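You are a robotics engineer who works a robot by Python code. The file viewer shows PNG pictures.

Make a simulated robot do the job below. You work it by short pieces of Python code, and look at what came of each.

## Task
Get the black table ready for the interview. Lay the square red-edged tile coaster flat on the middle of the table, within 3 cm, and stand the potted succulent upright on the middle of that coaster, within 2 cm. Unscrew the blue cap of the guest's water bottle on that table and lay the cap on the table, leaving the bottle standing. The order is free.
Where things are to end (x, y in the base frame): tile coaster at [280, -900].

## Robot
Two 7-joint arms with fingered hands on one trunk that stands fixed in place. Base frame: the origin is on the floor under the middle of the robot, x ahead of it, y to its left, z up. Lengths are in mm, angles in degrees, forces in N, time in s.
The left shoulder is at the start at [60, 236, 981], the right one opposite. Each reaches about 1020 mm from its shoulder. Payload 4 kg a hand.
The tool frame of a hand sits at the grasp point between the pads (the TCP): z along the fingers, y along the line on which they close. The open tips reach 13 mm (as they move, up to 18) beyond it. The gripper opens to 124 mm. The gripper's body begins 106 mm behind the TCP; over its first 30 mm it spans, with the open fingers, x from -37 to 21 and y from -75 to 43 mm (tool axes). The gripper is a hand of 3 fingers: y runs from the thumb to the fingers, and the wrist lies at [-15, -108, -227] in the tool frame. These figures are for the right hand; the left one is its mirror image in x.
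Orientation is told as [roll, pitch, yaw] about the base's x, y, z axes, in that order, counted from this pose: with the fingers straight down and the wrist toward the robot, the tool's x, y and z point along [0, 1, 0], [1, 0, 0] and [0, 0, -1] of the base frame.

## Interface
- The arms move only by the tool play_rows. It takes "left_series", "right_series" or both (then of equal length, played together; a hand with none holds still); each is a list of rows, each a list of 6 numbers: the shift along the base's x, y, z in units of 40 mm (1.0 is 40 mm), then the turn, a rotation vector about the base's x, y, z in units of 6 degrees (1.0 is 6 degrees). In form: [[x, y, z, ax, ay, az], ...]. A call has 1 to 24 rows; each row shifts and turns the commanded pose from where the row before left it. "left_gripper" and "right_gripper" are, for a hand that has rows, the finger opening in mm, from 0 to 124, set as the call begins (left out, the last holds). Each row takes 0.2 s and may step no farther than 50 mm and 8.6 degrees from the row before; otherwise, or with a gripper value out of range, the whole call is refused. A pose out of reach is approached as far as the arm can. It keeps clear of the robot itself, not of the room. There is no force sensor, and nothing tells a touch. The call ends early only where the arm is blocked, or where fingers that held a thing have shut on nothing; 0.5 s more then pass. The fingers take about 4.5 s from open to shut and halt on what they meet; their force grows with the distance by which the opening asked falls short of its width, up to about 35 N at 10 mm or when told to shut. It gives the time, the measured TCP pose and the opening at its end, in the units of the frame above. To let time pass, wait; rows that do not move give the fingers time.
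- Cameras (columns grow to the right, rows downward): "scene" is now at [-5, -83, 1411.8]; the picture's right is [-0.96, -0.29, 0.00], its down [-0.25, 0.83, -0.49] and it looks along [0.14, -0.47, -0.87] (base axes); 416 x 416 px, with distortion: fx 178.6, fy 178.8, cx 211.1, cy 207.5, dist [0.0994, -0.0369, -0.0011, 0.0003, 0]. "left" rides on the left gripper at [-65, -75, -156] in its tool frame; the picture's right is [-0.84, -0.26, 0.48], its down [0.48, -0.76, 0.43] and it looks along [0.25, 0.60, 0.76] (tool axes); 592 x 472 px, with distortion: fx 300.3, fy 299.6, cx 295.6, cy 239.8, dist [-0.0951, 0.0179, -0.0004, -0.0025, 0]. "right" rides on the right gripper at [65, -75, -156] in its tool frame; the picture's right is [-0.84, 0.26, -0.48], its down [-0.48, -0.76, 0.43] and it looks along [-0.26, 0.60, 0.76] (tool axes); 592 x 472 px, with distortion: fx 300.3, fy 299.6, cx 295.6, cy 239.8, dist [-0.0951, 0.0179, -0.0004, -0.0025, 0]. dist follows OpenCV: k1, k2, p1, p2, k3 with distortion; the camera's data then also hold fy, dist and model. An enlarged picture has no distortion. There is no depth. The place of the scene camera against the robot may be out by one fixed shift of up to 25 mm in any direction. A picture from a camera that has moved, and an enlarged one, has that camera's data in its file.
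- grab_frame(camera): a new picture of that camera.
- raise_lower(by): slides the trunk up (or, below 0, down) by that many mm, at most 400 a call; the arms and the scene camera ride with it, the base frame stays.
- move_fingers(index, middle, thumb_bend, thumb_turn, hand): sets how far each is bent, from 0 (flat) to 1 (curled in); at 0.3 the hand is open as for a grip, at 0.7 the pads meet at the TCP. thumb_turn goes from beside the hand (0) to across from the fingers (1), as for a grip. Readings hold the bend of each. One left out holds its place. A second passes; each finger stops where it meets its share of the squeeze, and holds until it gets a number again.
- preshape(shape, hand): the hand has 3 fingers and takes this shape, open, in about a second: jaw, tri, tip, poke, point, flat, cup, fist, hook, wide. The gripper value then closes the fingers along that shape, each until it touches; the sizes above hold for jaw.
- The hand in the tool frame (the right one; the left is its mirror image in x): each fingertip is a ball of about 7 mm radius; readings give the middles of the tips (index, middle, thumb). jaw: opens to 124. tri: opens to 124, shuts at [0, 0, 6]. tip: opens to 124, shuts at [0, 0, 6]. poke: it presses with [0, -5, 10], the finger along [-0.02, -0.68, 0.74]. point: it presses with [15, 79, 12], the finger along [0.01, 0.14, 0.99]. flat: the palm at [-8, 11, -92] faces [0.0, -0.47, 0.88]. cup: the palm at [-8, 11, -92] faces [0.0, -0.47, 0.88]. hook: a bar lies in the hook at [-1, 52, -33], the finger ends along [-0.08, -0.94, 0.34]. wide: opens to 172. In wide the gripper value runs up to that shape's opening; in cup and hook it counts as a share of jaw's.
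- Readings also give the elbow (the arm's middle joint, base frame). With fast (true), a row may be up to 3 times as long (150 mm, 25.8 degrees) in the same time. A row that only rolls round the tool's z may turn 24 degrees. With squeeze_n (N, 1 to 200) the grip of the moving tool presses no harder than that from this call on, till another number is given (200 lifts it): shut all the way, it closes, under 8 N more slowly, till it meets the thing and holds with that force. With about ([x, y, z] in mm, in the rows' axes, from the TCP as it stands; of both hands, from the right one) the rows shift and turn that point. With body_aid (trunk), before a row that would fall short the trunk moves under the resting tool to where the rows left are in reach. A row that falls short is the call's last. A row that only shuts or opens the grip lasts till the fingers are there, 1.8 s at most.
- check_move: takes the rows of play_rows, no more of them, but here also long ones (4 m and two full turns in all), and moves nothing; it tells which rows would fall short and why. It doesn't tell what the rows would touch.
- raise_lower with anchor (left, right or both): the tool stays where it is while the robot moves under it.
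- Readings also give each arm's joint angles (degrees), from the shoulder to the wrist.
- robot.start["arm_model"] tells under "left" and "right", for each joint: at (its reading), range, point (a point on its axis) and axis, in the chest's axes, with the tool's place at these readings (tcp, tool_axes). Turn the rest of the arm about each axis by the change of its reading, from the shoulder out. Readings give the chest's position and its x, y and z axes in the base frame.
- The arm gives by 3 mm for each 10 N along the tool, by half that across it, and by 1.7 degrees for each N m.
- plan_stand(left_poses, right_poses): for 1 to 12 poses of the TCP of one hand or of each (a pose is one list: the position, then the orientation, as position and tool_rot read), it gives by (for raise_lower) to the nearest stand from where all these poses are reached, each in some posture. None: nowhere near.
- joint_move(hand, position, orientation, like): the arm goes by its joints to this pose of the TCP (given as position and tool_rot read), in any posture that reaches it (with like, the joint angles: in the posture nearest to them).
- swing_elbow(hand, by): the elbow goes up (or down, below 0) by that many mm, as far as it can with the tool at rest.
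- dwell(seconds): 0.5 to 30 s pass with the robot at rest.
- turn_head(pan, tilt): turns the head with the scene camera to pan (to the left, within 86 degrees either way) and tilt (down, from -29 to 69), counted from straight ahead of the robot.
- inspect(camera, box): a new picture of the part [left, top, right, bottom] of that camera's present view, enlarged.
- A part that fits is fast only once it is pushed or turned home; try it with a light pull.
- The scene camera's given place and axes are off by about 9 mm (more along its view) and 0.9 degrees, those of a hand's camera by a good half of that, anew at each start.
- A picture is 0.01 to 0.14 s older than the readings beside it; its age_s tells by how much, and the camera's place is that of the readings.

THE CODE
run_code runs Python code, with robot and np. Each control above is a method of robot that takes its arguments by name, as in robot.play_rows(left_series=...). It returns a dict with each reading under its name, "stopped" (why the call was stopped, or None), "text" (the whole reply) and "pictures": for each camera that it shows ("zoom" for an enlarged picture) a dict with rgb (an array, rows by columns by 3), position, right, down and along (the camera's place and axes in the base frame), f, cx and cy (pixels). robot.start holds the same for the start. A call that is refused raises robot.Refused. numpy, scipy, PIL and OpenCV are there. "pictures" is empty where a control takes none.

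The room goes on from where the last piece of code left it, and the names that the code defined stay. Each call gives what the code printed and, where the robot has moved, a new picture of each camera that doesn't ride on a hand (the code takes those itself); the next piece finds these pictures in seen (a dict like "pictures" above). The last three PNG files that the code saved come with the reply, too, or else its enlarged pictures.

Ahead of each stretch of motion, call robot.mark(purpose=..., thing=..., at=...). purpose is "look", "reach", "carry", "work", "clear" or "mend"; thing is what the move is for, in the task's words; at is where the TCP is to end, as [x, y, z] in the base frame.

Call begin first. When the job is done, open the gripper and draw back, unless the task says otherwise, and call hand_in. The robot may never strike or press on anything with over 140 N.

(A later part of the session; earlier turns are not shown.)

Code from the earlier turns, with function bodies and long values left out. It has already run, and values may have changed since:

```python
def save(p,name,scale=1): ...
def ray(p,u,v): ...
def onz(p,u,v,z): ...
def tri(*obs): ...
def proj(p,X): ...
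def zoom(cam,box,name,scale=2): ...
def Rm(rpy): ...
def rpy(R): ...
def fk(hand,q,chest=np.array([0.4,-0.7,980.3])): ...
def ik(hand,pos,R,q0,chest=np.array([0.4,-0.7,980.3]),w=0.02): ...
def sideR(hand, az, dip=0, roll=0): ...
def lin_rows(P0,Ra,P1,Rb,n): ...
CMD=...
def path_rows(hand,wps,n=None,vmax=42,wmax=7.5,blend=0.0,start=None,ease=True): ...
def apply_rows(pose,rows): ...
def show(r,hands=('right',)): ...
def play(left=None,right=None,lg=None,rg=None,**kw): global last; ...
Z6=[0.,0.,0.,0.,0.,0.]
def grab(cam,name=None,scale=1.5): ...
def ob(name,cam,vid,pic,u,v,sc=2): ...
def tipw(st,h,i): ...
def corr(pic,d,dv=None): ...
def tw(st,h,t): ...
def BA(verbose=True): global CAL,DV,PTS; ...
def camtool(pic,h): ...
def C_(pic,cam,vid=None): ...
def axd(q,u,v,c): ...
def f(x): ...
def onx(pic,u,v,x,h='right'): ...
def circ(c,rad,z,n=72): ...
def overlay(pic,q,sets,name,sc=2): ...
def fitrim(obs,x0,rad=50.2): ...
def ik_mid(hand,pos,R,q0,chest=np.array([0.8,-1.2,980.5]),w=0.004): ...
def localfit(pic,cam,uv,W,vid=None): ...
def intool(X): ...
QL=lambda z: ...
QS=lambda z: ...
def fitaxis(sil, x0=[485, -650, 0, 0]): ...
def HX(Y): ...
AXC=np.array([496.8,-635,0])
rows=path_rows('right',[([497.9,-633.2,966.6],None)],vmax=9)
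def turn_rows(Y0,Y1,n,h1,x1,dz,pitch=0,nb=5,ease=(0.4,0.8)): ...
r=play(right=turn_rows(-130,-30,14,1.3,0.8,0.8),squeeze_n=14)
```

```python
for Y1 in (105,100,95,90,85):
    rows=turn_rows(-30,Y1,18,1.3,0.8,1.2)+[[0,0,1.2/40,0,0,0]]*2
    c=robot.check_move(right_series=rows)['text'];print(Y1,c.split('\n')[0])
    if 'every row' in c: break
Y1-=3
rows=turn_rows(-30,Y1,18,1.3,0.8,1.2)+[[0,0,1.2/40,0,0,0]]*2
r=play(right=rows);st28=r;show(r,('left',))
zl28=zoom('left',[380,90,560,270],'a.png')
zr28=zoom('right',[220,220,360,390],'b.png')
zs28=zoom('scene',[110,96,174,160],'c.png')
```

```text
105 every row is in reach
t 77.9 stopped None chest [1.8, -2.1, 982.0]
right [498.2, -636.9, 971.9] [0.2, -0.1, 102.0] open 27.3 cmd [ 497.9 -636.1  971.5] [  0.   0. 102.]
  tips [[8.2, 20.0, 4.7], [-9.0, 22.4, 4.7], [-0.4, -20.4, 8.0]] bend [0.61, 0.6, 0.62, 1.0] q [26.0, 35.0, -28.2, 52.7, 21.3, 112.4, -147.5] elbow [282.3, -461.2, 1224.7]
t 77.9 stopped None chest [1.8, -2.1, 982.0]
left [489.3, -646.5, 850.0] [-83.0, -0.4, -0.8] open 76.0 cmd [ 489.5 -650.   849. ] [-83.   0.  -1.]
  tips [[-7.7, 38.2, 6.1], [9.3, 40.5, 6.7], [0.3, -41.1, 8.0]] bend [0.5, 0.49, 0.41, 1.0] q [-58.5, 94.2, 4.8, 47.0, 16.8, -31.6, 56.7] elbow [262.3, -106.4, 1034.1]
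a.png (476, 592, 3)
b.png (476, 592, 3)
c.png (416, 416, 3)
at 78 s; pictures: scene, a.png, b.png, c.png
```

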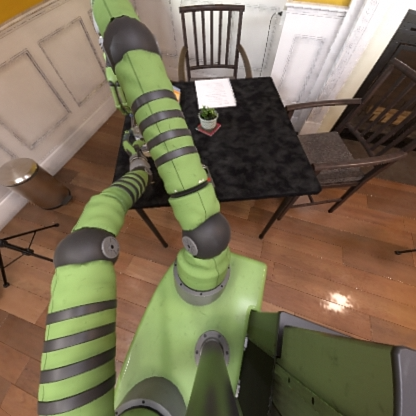

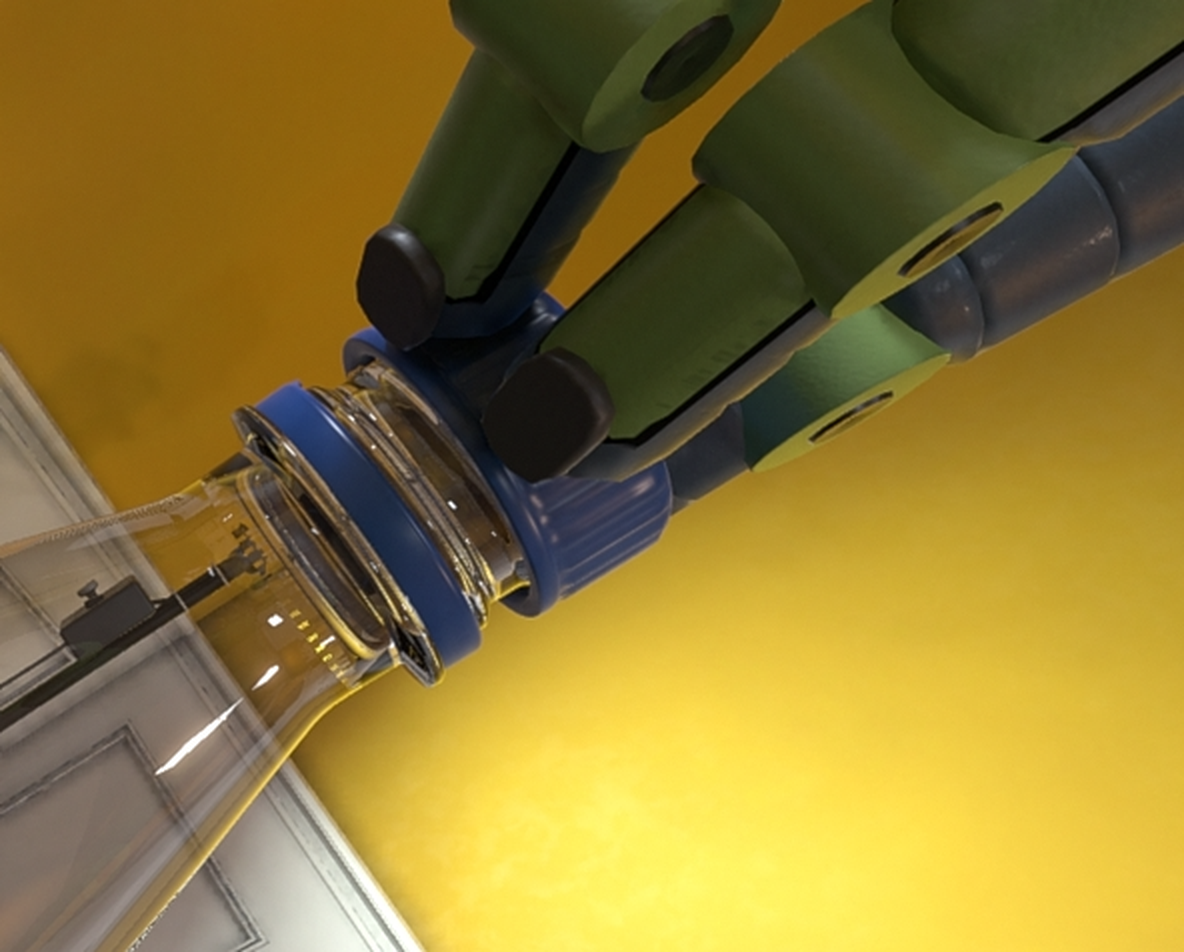

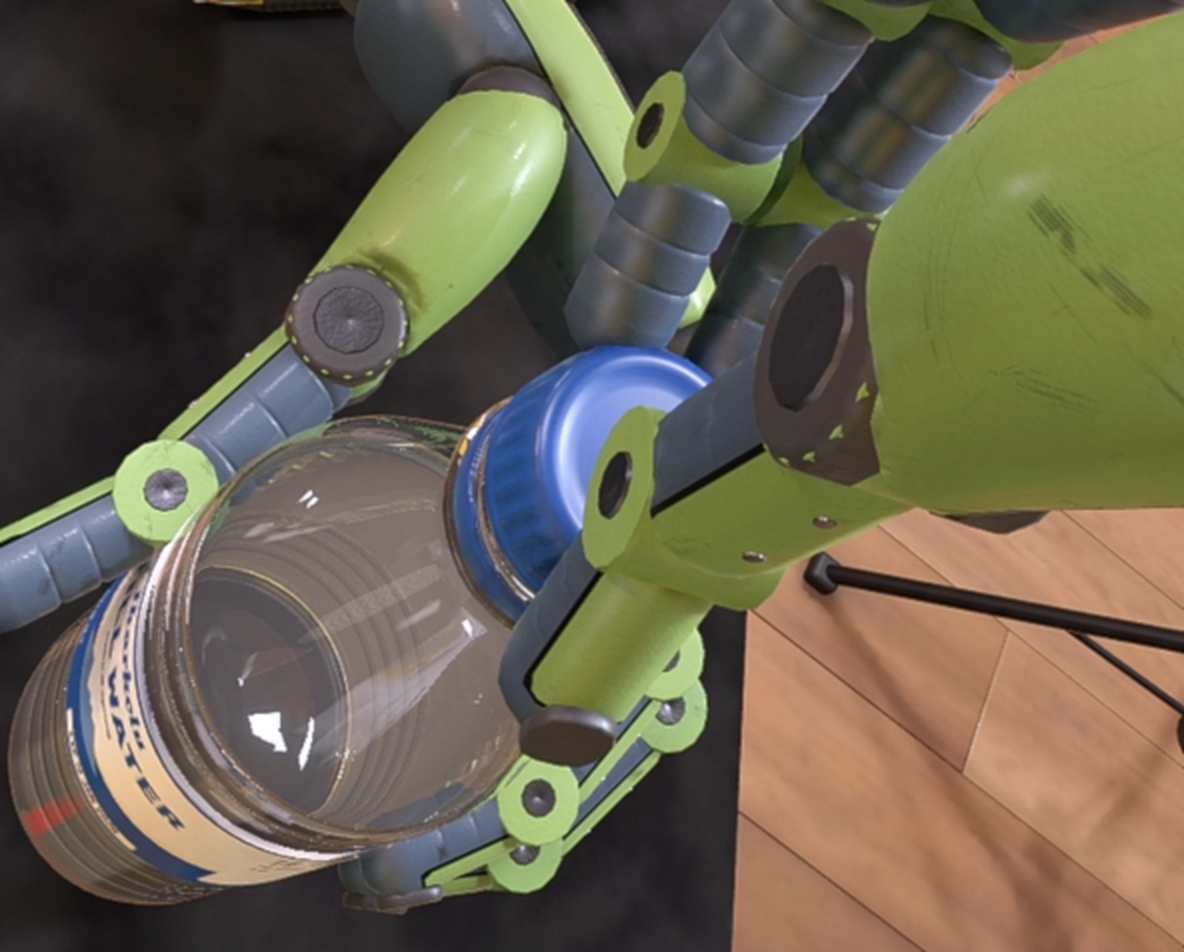

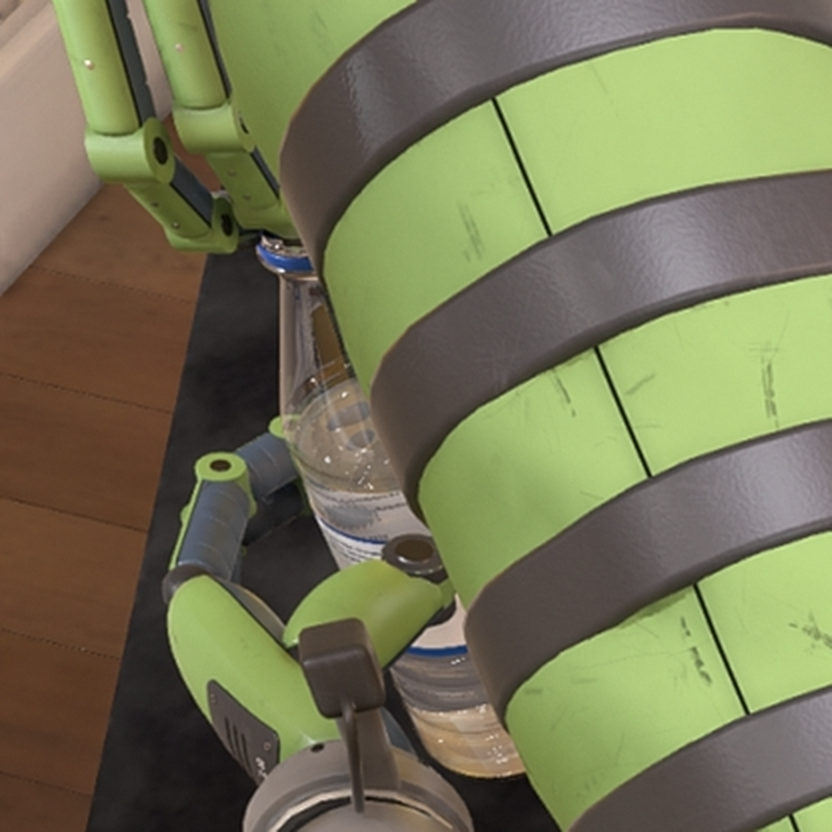

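```python
r=play(right=[[0,0,1.6/40,0,0,0]]*2);st29=r;show(r,('left',))
zl29=zoom('left',[380,90,560,270],'a.png')
zr29=zoom('right',[220,220,360,390],'b.png')
```

```text
t 78.7 stopped None chest [1.8, -2.1, 982.0]
right [498.7, -638.0, 973.5] [0.3, -0.1, 101.9] open 27.3 cmd [ 497.9 -636.1  974.7] [  0.   0. 102.]
  tips [[8.2, 20.0, 4.7], [-9.0, 22.4, 4.7], [-0.4, -20.4, 8.0]] bend [0.61, 0.6, 0.62, 1.0] q [25.9, 34.9, -28.1, 52.4, 21.4, 112.7, -147.1] elbow [285.3, -462.6, 1223.3]
t 78.7 stopped None chest [1.8, -2.1, 982.0]
left [489.5, -646.6, 850.0] [-82.9, -0.3, -0.8] open 76.0 cmd [ 489.5 -650.   849. ] [-83.   0.  -1.]
  tips [[-7.7, 38.2, 6.1], [9.3, 40.5, 6.7], [0.3, -41.1, 8.0]] bend [0.5, 0.49, 0.41, 1.0] q [-58.5, 94.2, 4.8, 47.0, 16.8, -31.5, 56.7] elbow [262.3, -106.4, 1034.1]
a.png (476, 592, 3)
b.png (476, 592, 3)
at 79 s; pictures: scene, a.png, b.png
```

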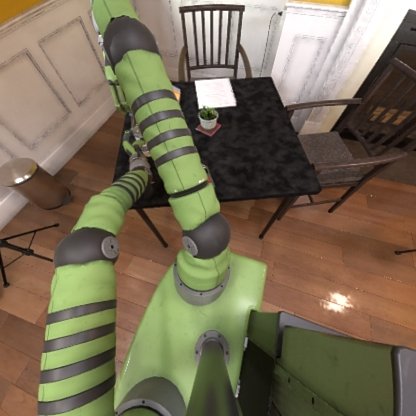

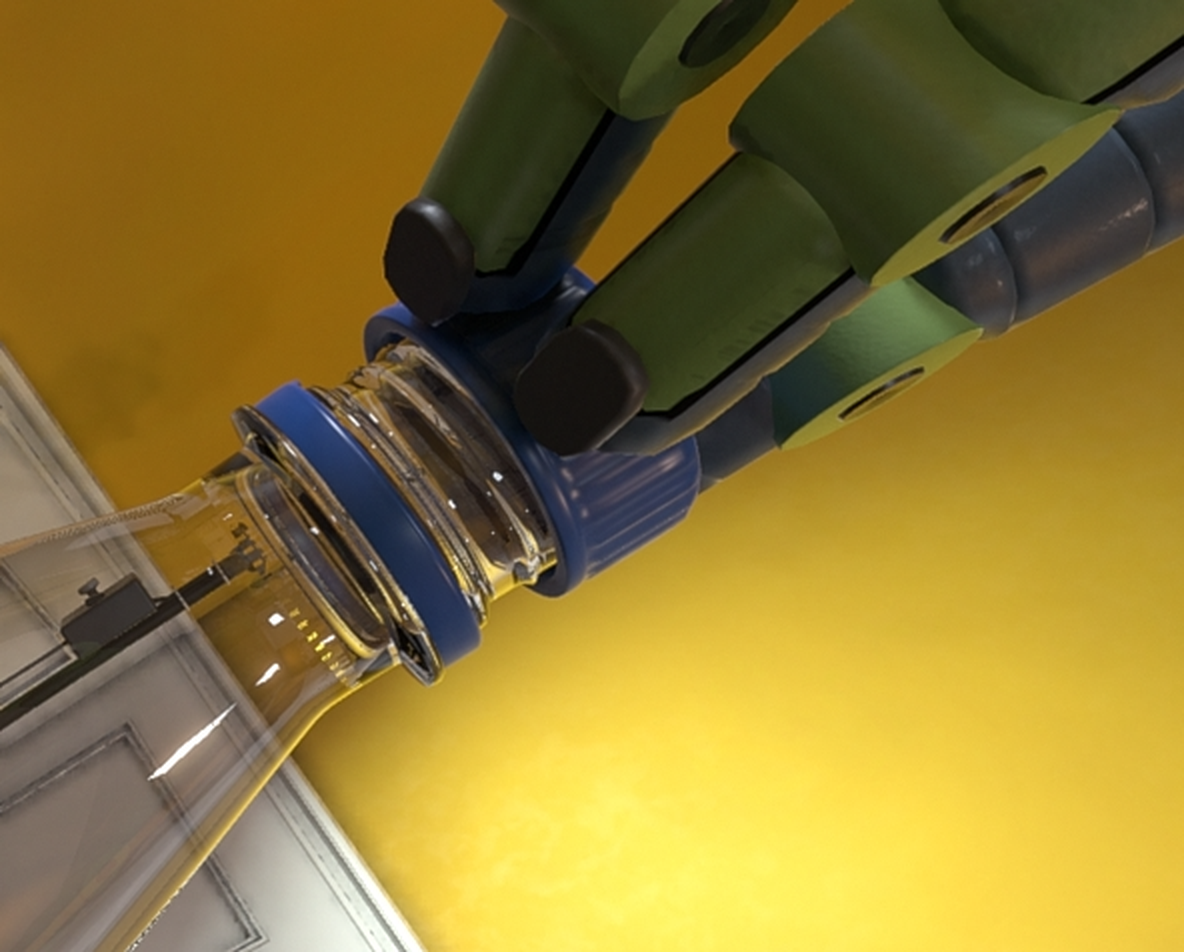

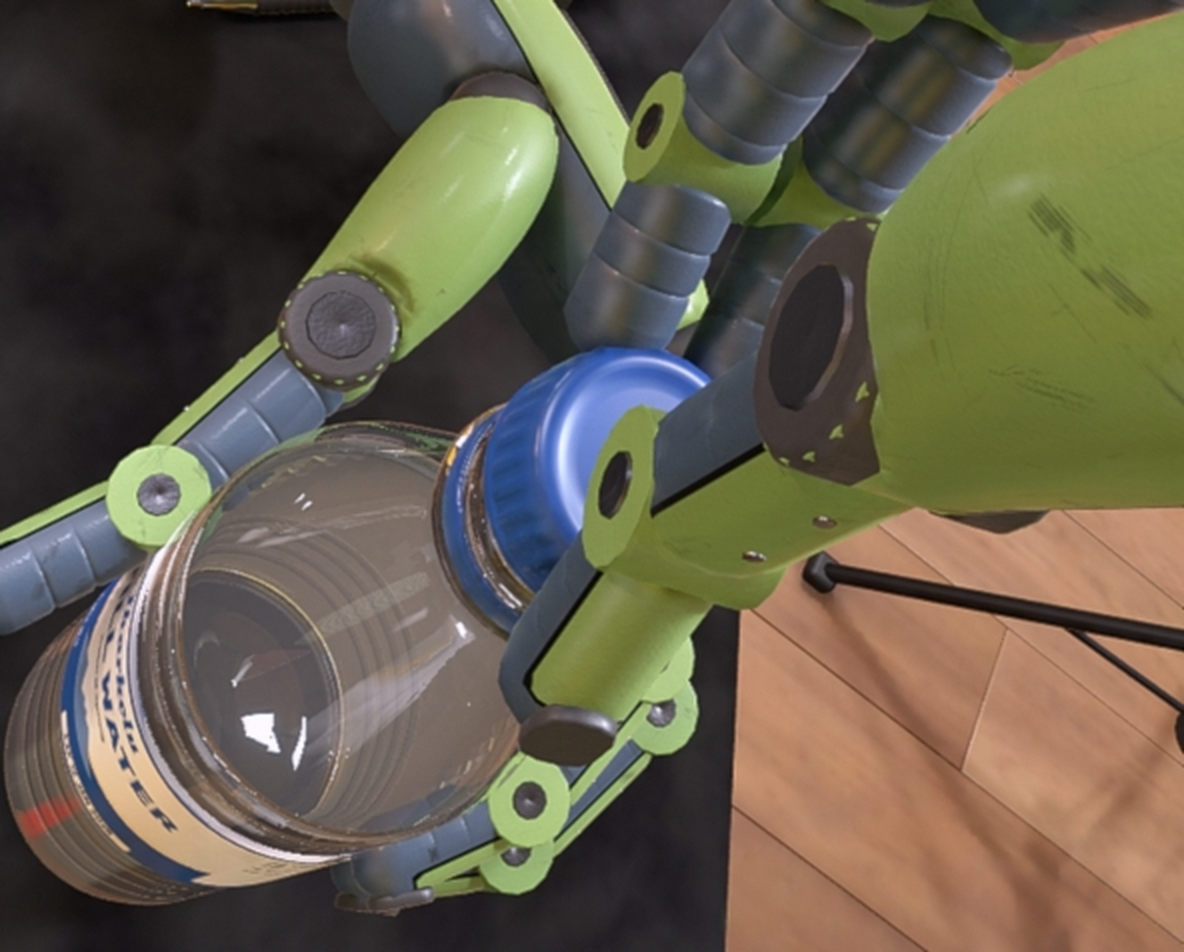

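```python
P,R=CMD['right']
a=[[0,0,5/40,0,0,0],[0,0,10/40,0,0,-0.2],[-1/40,-1/40,12/40,0,0,-0.6]]
b=path_rows('right',[([455,-680,1006],Rm([0,0,80])),([400,-738,975],Rm([0,1,60])),([380,-759,880],Rm([0,3,40])),([378,-762,774],Rm([0,4,32]))],start=apply_rows(CMD['right'],a),blend=1,vmax=32)
rr=a+b;n=len(rr)
PL=CMD['left'][0];dB=np.array([-4,-21,0.])
pts=[PL,PL+[0,0,2],PL+[0,0,4.5],PL+0.12*dB+[0,0,6],PL+0.36*dB+[0,0,6],PL+0.64*dB+[0,0,6],PL+0.88*dB+[0,0,6],PL+dB+[0,0,4.5],PL+dB+[0,0,2],PL+dB+[0,0,0.5],PL+dB+[0,0,-0.3]]
rl=[list((pts[i+1]-pts[i])/40)+[0,0,0] for i in range(len(pts)-1)];rl=[Z6]*(n-len(rl))+rl
pose=CMD['right'];HP=np.array([[0,-20,8],[-16,75,-43],[20,70,-45],[65,-75,-156],[-37,-75,-110]])
for rw in rr:
    pose=apply_rows(pose,[rw]);W=pose[0]+HP@pose[1].T
    print(pose[0].round(),rpy(pose[1]).round(),[(int(np.linalg.norm(w[:2]-[494,-655])),int(w[2])) for w in W[:3]],[(int(np.linalg.norm(w[:2]-[281,-900])),int(w[2])) for w in W[3:]])
c=robot.check_move(left_series=rl,right_series=rr);print(n,c['text'])
```

```text
[ 498. -636.  980.] [  0.   0. 102.] [(8, 971), (95, 1022), (88, 1024)] [(244, 1135), (333, 1089)]
[ 498. -636.  990.] [  0.   0. 101.] [(7, 981), (95, 1032), (88, 1034)] [(244, 1145), (332, 1099)]
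[ 497. -637. 1002.] [ 0.  0. 97.] [(5, 993), (94, 1044), (88, 1046)] [(241, 1157), (325, 1111)]
[ 489. -645. 1002.] [ 0.  0. 95.] [(10, 994), (86, 1045), (83, 1047)] [(230, 1158), (311, 1112)]
[ 477. -657. 1004.] [ 0.  0. 89.] [(28, 995), (72, 1046), (76, 1048)] [(212, 1159), (286, 1113)]
[ 461. -674. 1003.] [ 0.  0. 82.] [(53, 995), (53, 1046), (68, 1048)] [(191, 1159), (253, 1113)]
[ 442. -693.  998.] [ 0.  0. 76.] [(80, 990), (35, 1040), (63, 1042)] [(170, 1154), (218, 1108)]
[ 423. -713.  988.] [ 0.  1. 69.] [(109, 980), (28, 1030), (64, 1032)] [(152, 1145), (182, 1098)]
[ 407. -731.  974.] [ 0.  1. 62.] [(134, 966), (40, 1015), (71, 1017)] [(140, 1131), (151, 1085)]
[ 396. -742.  952.] [ 0.  1. 55.] [(150, 944), (53, 992), (75, 995)] [(138, 1109), (130, 1063)]
[ 389. -749.  924.] [ 0.  2. 49.] [(160, 917), (63, 964), (77, 966)] [(141, 1083), (115, 1036)]
[ 384. -755.  896.] [ 0.  3. 43.] [(169, 888), (72, 935), (79, 937)] [(146, 1054), (104, 1008)]
[ 380. -759.  866.] [ 0.  3. 39.] [(174, 859), (80, 905), (81, 907)] [(150, 1026), (97, 980)]
[ 379. -760.  837.] [ 0.  3. 37.] [(176, 829), (83, 875), (82, 877)] [(152, 996), (95, 950)]
[ 379. -761.  809.] [ 0.  4. 34.] [(176, 802), (86, 846), (82, 849)] [(156, 969), (94, 923)]
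[ 378. -762.  787.] [ 0.  4. 33.] [(177, 780), (88, 825), (82, 827)] [(158, 948), (93, 902)]
[ 378. -762.  774.] [ 0.  4. 32.] [(178, 767), (89, 811), (82, 814)] [(159, 934), (92, 888)]
17 every row is in reach
left fingertips at the last pose, as now bent (base frame): [[523.0, -676.0, 858.0], [525.0, -674.0, 840.0], [444.0, -675.0, 849.0]]
right fingertips at the last pose, as now bent (base frame): [[392.0, -744.0, 768.0], [402.0, -758.0, 768.0], [360.0, -773.0, 768.0]]
at 79 s; pictures: scene
```

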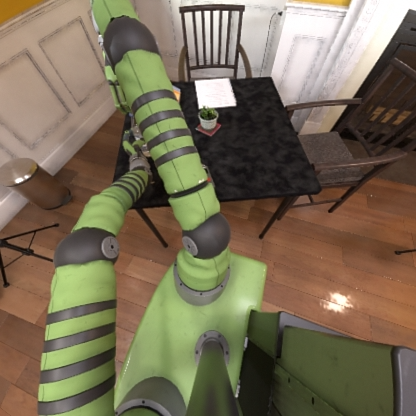

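```python
b=path_rows('right',[([462,-688,1006],Rm([0,0,78])),([416,-758,975],Rm([0,1,54])),([402,-782,880],Rm([0,3,33])),([400,-785,773],Rm([0,4,24]))],start=apply_rows(CMD['right'],a),blend=1,vmax=32)
rr=a+b;n=len(rr)
rl=[list((pts[i+1]-pts[i])/40)+[0,0,0] for i in range(len(pts)-1)];rl=[Z6]*(n-len(rl))+rl
c=robot.check_move(left_series=rl,right_series=rr);print(n,c['text'])
if 'every row' in c['text']:
    robot.mark(purpose='carry',thing='blue cap of the water bottle',at=[400,-785,764])
    r=play(left=rl,right=rr);st30=r
    r30=grab('right','a.png',2);l30=grab('left','b.png',2)
    zs30=zoom('scene',[115,88,195,168],'c.png')
```

```text
18 every row is in reach
left fingertips at the last pose, as now bent (base frame): [[523.0, -676.0, 858.0], [525.0, -674.0, 840.0], [444.0, -675.0, 849.0]]
right fingertips at the last pose, as now bent (base frame): [[416.0, -769.0, 768.0], [424.0, -784.0, 767.0], [381.0, -793.0, 767.0]]
t 83.0 stopped None chest [2.0, -3.1, 980.8]
left [484.0, -669.2, 851.8] [-83.0, -0.1, -0.8] open 75.9 cmd [ 485.5 -671.   848.7] [-83.   0.  -1.]
  tips [[-6.5, 37.8, 6.0], [9.3, 40.5, 6.7], [0.5, -39.7, 7.7]] bend [0.5, 0.48, 0.41, 1.0] q [-60.2, 98.8, 4.5, 37.2, 21.9, -26.9, 52.4] elbow [248.9, -117.5, 1002.3]
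right [400.1, -784.0, 773.6] [0.0, 3.9, 23.9] open 26.7 cmd [ 400. -785.  773.] [ 0.  4. 24.]
  tips [[8.4, 21.9, 4.7], [-9.0, 22.4, 4.7], [0.3, -20.2, 7.3]] bend [0.61, 0.6, 0.62, 1.0] q [41.0, 36.8, -38.4, 76.9, 54.1, 66.5, -120.3] elbow [240.1, -518.6, 1197.7]
c.png (416, 416, 3)
at 83 s; pictures: scene, a.png, b.png, c.png
```

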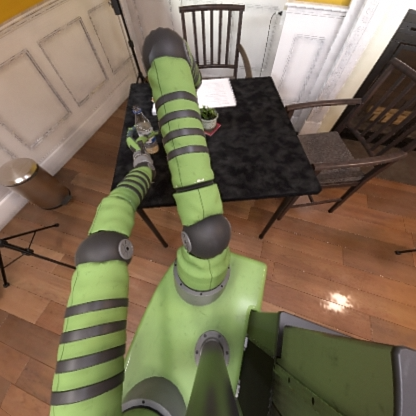

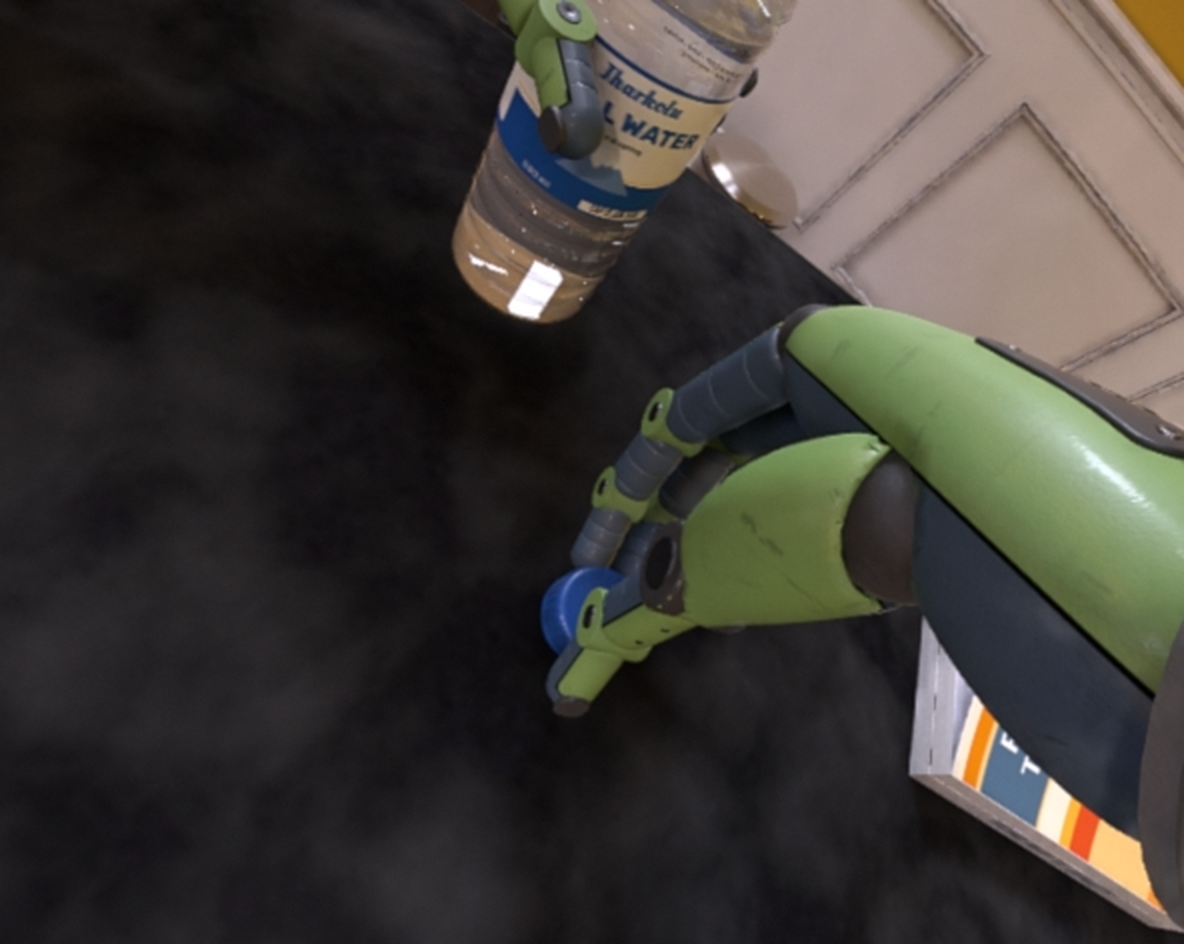

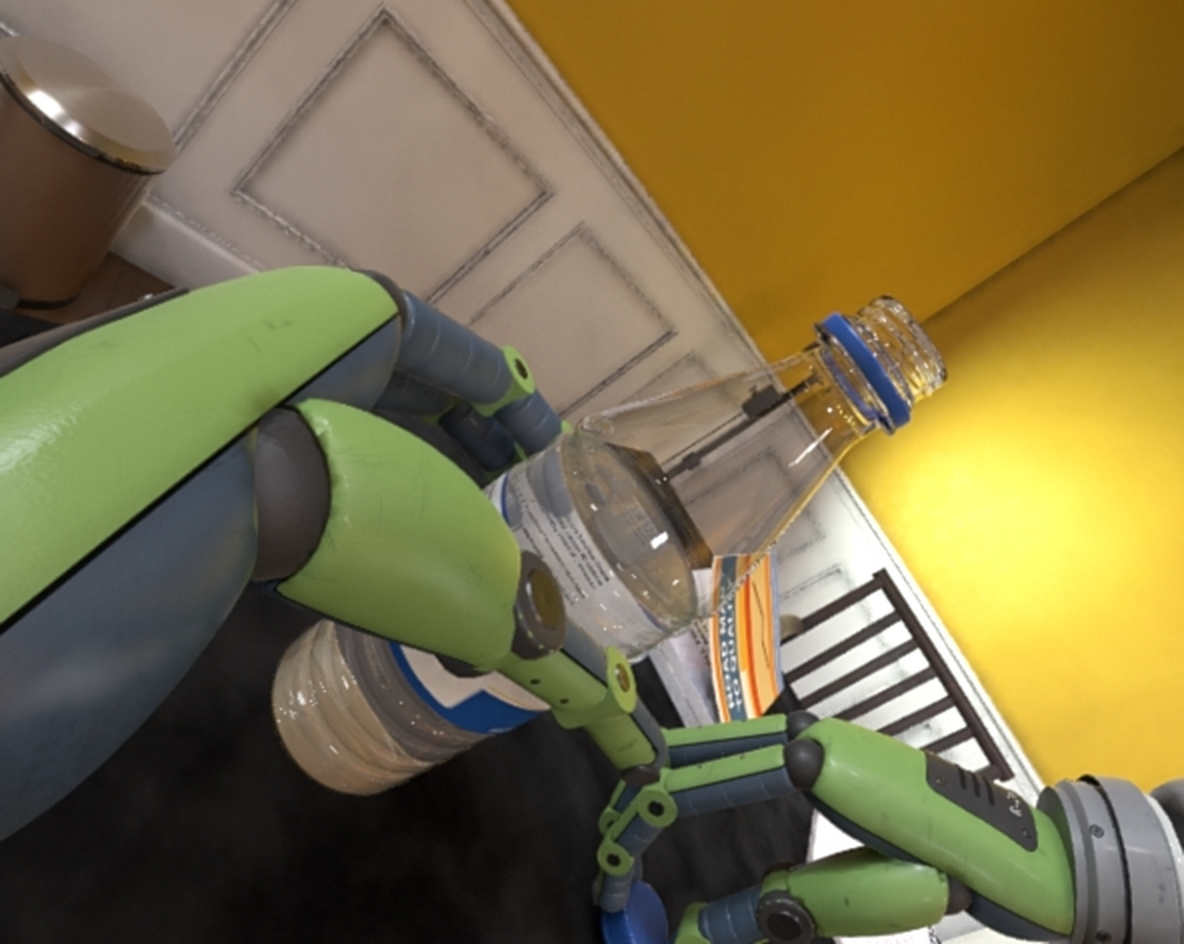

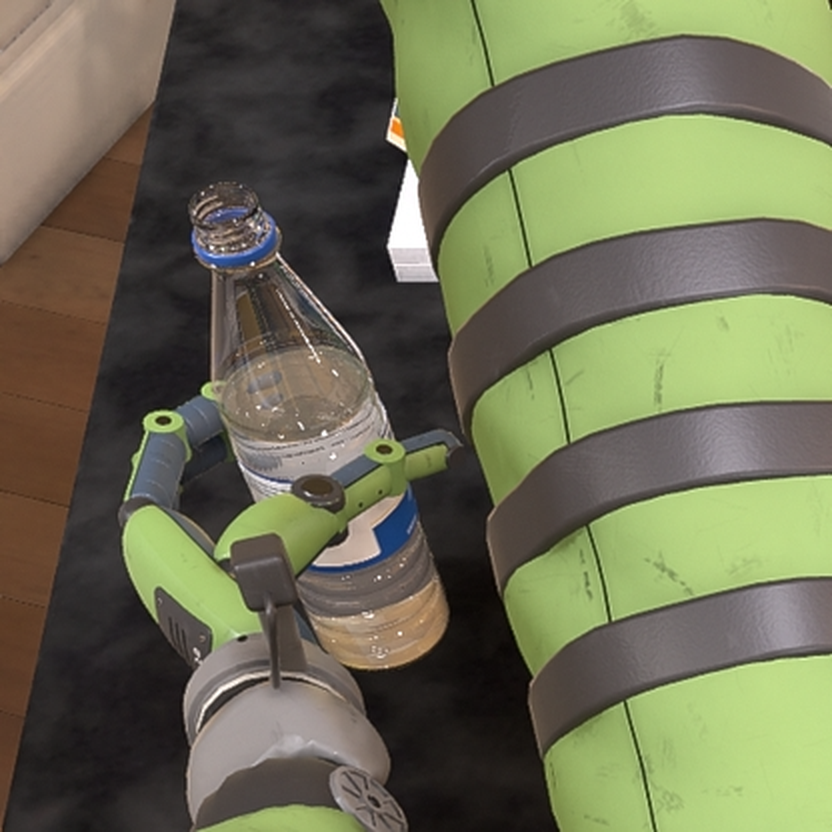

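```python
AX=fitaxis([(QL(l30),[(490,485),(540,716),(490,736),(400,785),(300,640)],32.5),(QL(l30),[(830,316),(903,425)],15.5),(C_(r30,'right'),[(500,105),(512,72),(655,205),(720,122),(455,228),(592,295)],32.5),(QS(zs30),[(248,475),(412,492),(420,522),(445,605),(318,640)],32.5),(QS(zs30),[(194,248),(276,228)],15.5)],[493,-657,0,0])
print(camtool(l30,'left')[0],camtool(zl29,'left')[0],camtool(r30,'right')[0])
if np.degrees(np.hypot(*AX[2:]))<3:
    dz=[-3,-3.5,-2.2,-1.0]
    r=play(right=[[0,0,d/40,0,0,0] for d in dz],left=[[0,0,-0.3/40,0,0,0]]*4)
    zr31=zoom('right',[220,220,360,390],'c.png')
    robot.mark(purpose='clear',thing='blue cap and water bottle',at=[385,-770,1000])
    r=play(right=[Z6],left=[Z6],rg=48,lg=120);st32=r
    r32=grab('right','a.png',2);l32=grab('left','b.png',2)
```

```text
at850 [ 491.9 -658. ] lean deg [-0.3  1.5] foot [ 492.5 -660.7] cap [ 491.2 -655.1] [-0.8  0.7 -0.8  0.  -2.9 -0.6  0.  -0.7 -0.5 -1.5  0.1 -1.  -1.5 -1.2 -0.4 -1.3 -2.7 -0.9  0.9 -0.3]
[ 484.15063749 -670.19091254  852.71926957] [ 489.85150027 -646.2823017   851.02573292] [ 399.59829034 -783.73095907  773.12545307]
t 84.0 stopped None chest [1.9, -3.0, 980.8]
left [484.2, -670.0, 852.5] [-83.0, -0.2, -0.8] open 75.9 cmd [ 485.5 -671.   847.5] [-83.   0.  -1.]
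  tips [[-7.5, 37.8, 6.1], [9.3, 40.5, 6.7], [-0.2, -41.3, 7.8]] bend [0.5, 0.48, 0.41, 1.0] q [-60.2, 99.0, 4.4, 36.7, 21.9, -26.7, 52.3] elbow [251.1, -116.7, 1002.3]
right [399.5, -784.4, 765.0] [0.1, 4.0, 23.9] open 26.7 cmd [ 400.  -785.   763.3] [ 0.  4. 24.]
  tips [[8.4, 21.9, 4.7], [-9.0, 22.4, 4.7], [0.3, -20.2, 7.3]] bend [0.61, 0.6, 0.62, 1.0] q [41.5, 37.6, -38.0, 76.6, 54.4, 66.2, -120.7] elbow [241.7, -521.1, 1192.7]
c.png (476, 592, 3)
t 85.9 stopped None chest [2.0, -3.0, 980.8]
left [485.6, -669.0, 849.1] [-82.9, 0.0, -0.8] open 113.8 cmd [ 485.5 -671.   847.5] [-83.   0.  -1.]
  tips [[-8.1, 67.0, 4.9], [8.7, 66.1, 4.8], [0.5, -66.9, 2.2]] bend [0.31, 0.31, 0.36, 0.98] q [-60.1, 99.1, 4.5, 36.7, 22.0, -26.7, 52.3] elbow [248.3, -114.0, 1001.5]
right [400.0, -784.2, 764.7] [0.1, 3.9, 23.9] open 51.4 cmd [ 400.  -785.   763.3] [ 0.  4. 24.]
  tips [[9.1, 34.1, 4.8], [-8.8, 31.5, 5.0], [0.3, -32.4, 7.6]] bend [0.53, 0.54, 0.53, 1.0] q [41.6, 37.7, -37.9, 76.6, 54.5, 66.2, -120.7] elbow [241.7, -521.1, 1192.7]
at 86 s; pictures: scene, c.png, a.png, b.png
```

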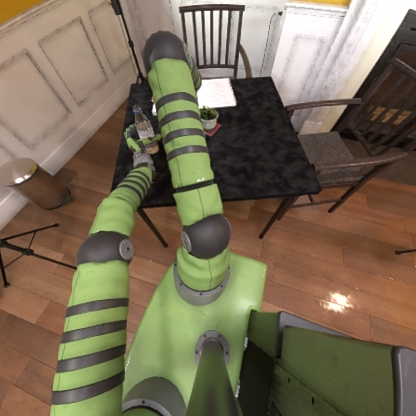

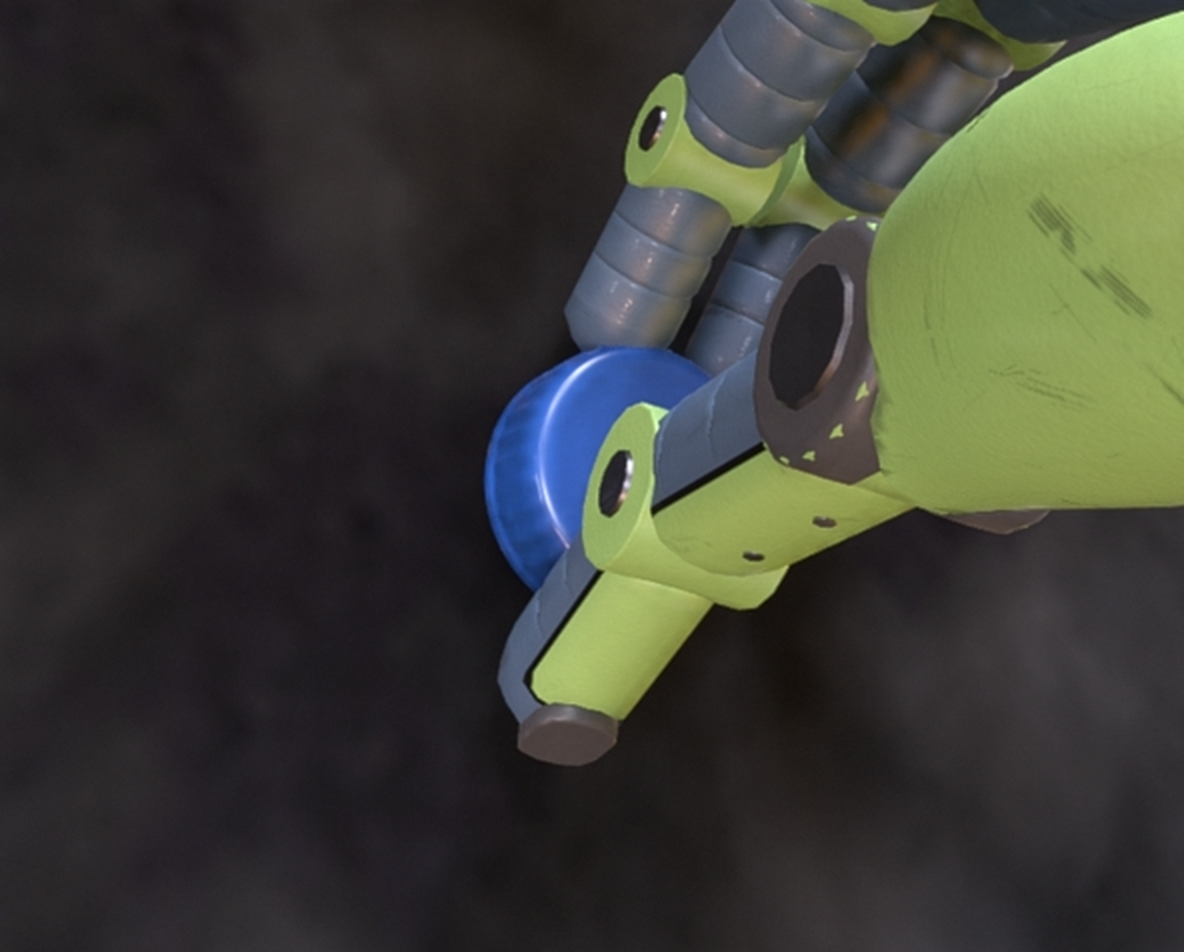

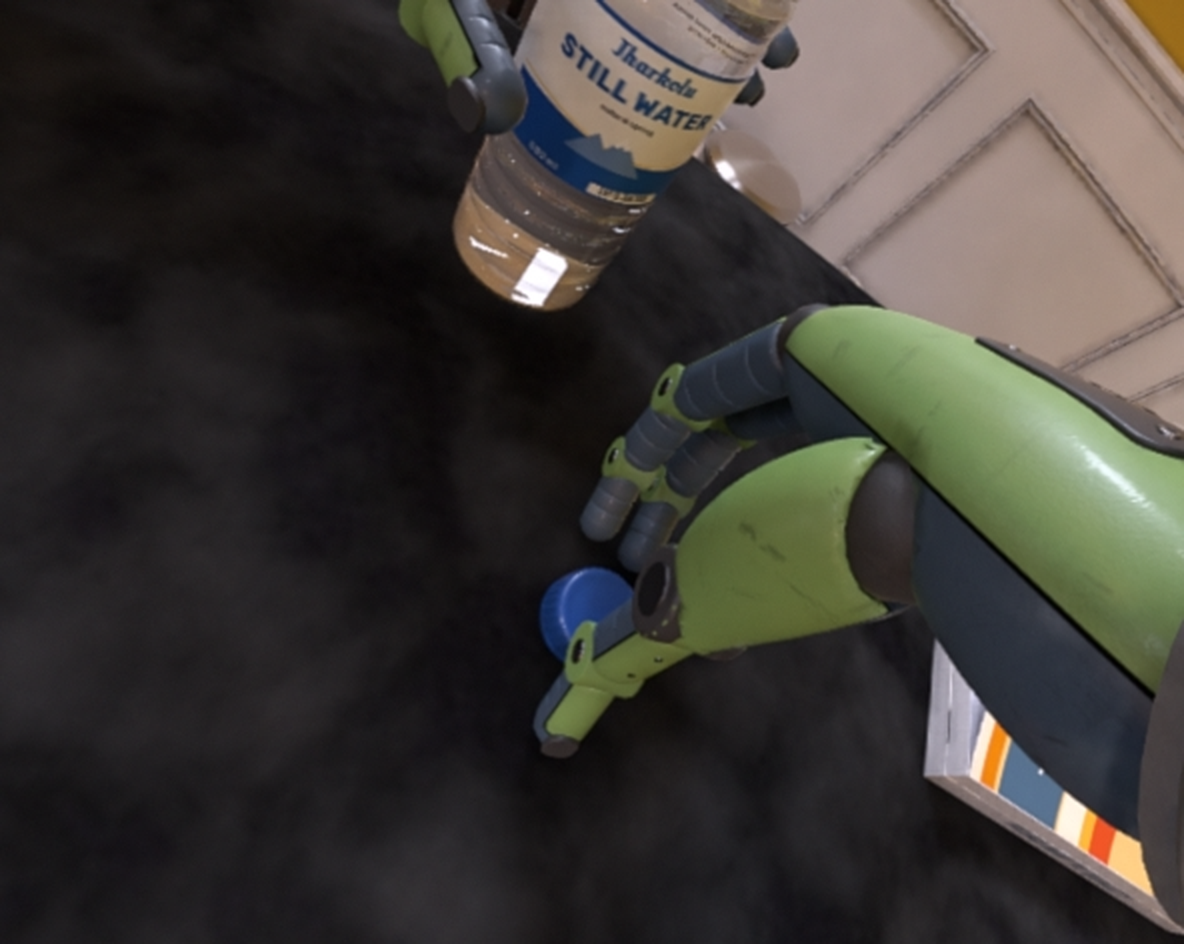

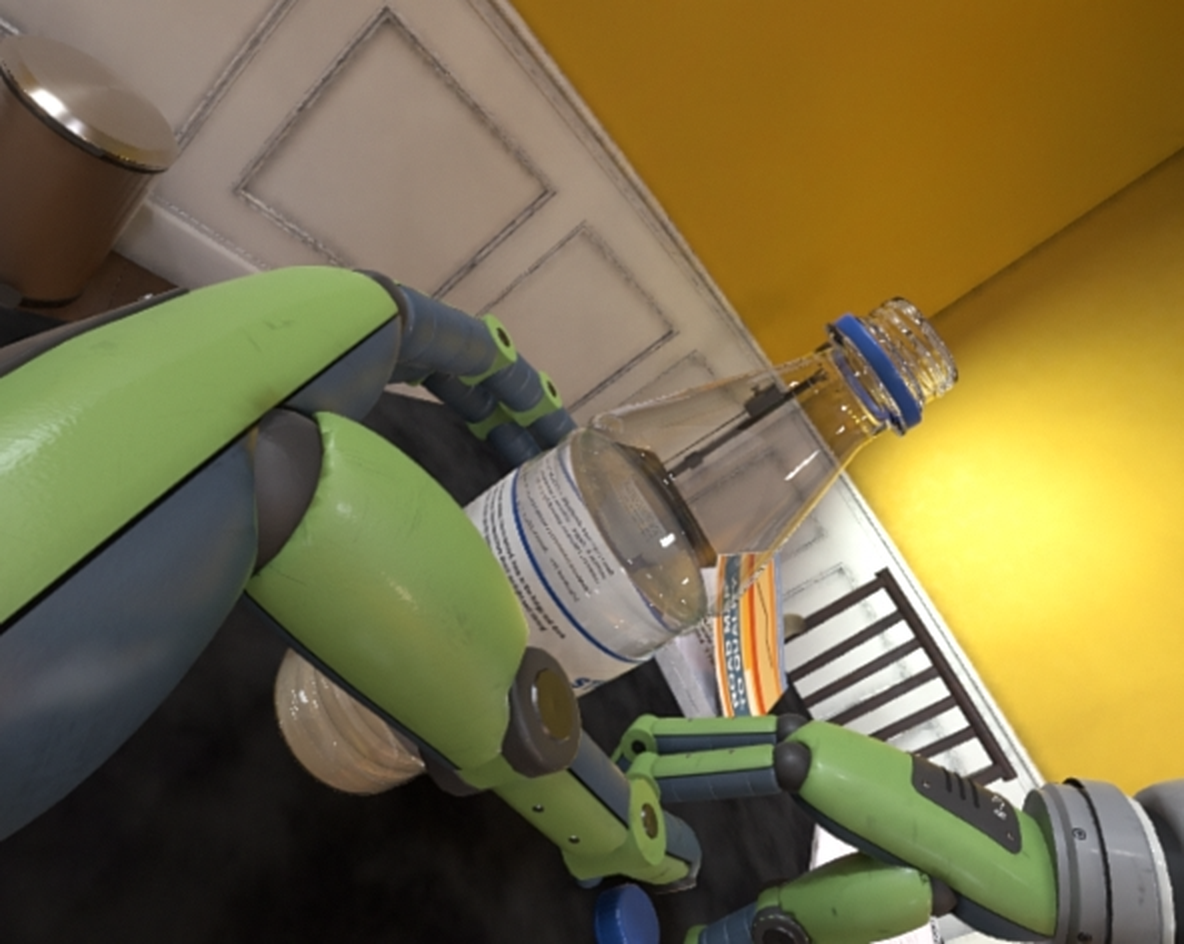

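```python
n=12
rr=path_rows('right',[([397,-782,860],Rm([0,3,21])),([310,-700,1050],Rm([0,0,0]))],n=n,blend=1)
rl=path_rows('left',[([489,-570,860],None),([480,-470,905],None)],n=n,blend=1)
c=robot.check_move(left_series=rl,right_series=rr);print(c['text'])
if 'every row' in c['text']:
    robot.mark(purpose='clear',thing='blue cap and water bottle',at=[310,-700,1050])
    r=play(left=rl,right=rr,rg=124,lg=124,squeeze_n=200)
    r33=grab('right','a.png',2);l33=grab('left','b.png',2)
    zs33=zoom('scene',[100,60,260,220],'c.png')
```

```text
every row is in reach
left fingertips at the last pose, as now bent (base frame): [[546.0, -474.0, 914.0], [546.0, -472.0, 897.0], [412.0, -468.0, 906.0]]
right fingertips at the last pose, as now bent (base frame): [[342.0, -692.0, 1046.0], [342.0, -709.0, 1046.0], [279.0, -700.0, 1043.0]]
t 91.2 stopped None chest [2.0, -1.7, 981.4]
left [479.7, -467.5, 906.7] [-82.9, 0.0, -0.8] open 123.8 cmd [ 480. -470.  905.] [-83.   0.  -1.]
  tips [[-8.1, 69.0, 5.3], [8.7, 69.5, 4.9], [0.2, -69.1, 2.1]] bend [0.3, 0.3, 0.26, 0.98] q [-49.5, 66.3, 5.0, 96.7, 3.1, -51.7, 67.3] elbow [304.2, 3.5, 1196.5]
right [310.2, -700.7, 1052.3] [-0.1, 0.2, -0.1] open 123.9 cmd [ 310. -700. 1050.] [-0.  0.  0.]
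  tips [[8.3, 68.0, 4.9], [-9.0, 68.3, 4.3], [0.6, -68.8, 2.3]] bend [0.3, 0.3, 0.3, 0.98] q [21.9, -7.3, -40.4, 94.4, 23.0, 59.2, -76.4] elbow [30.7, -385.7, 1350.3]
c.png (416, 416, 3)
at 91 s; pictures: scene, a.png, b.png, c.png
```

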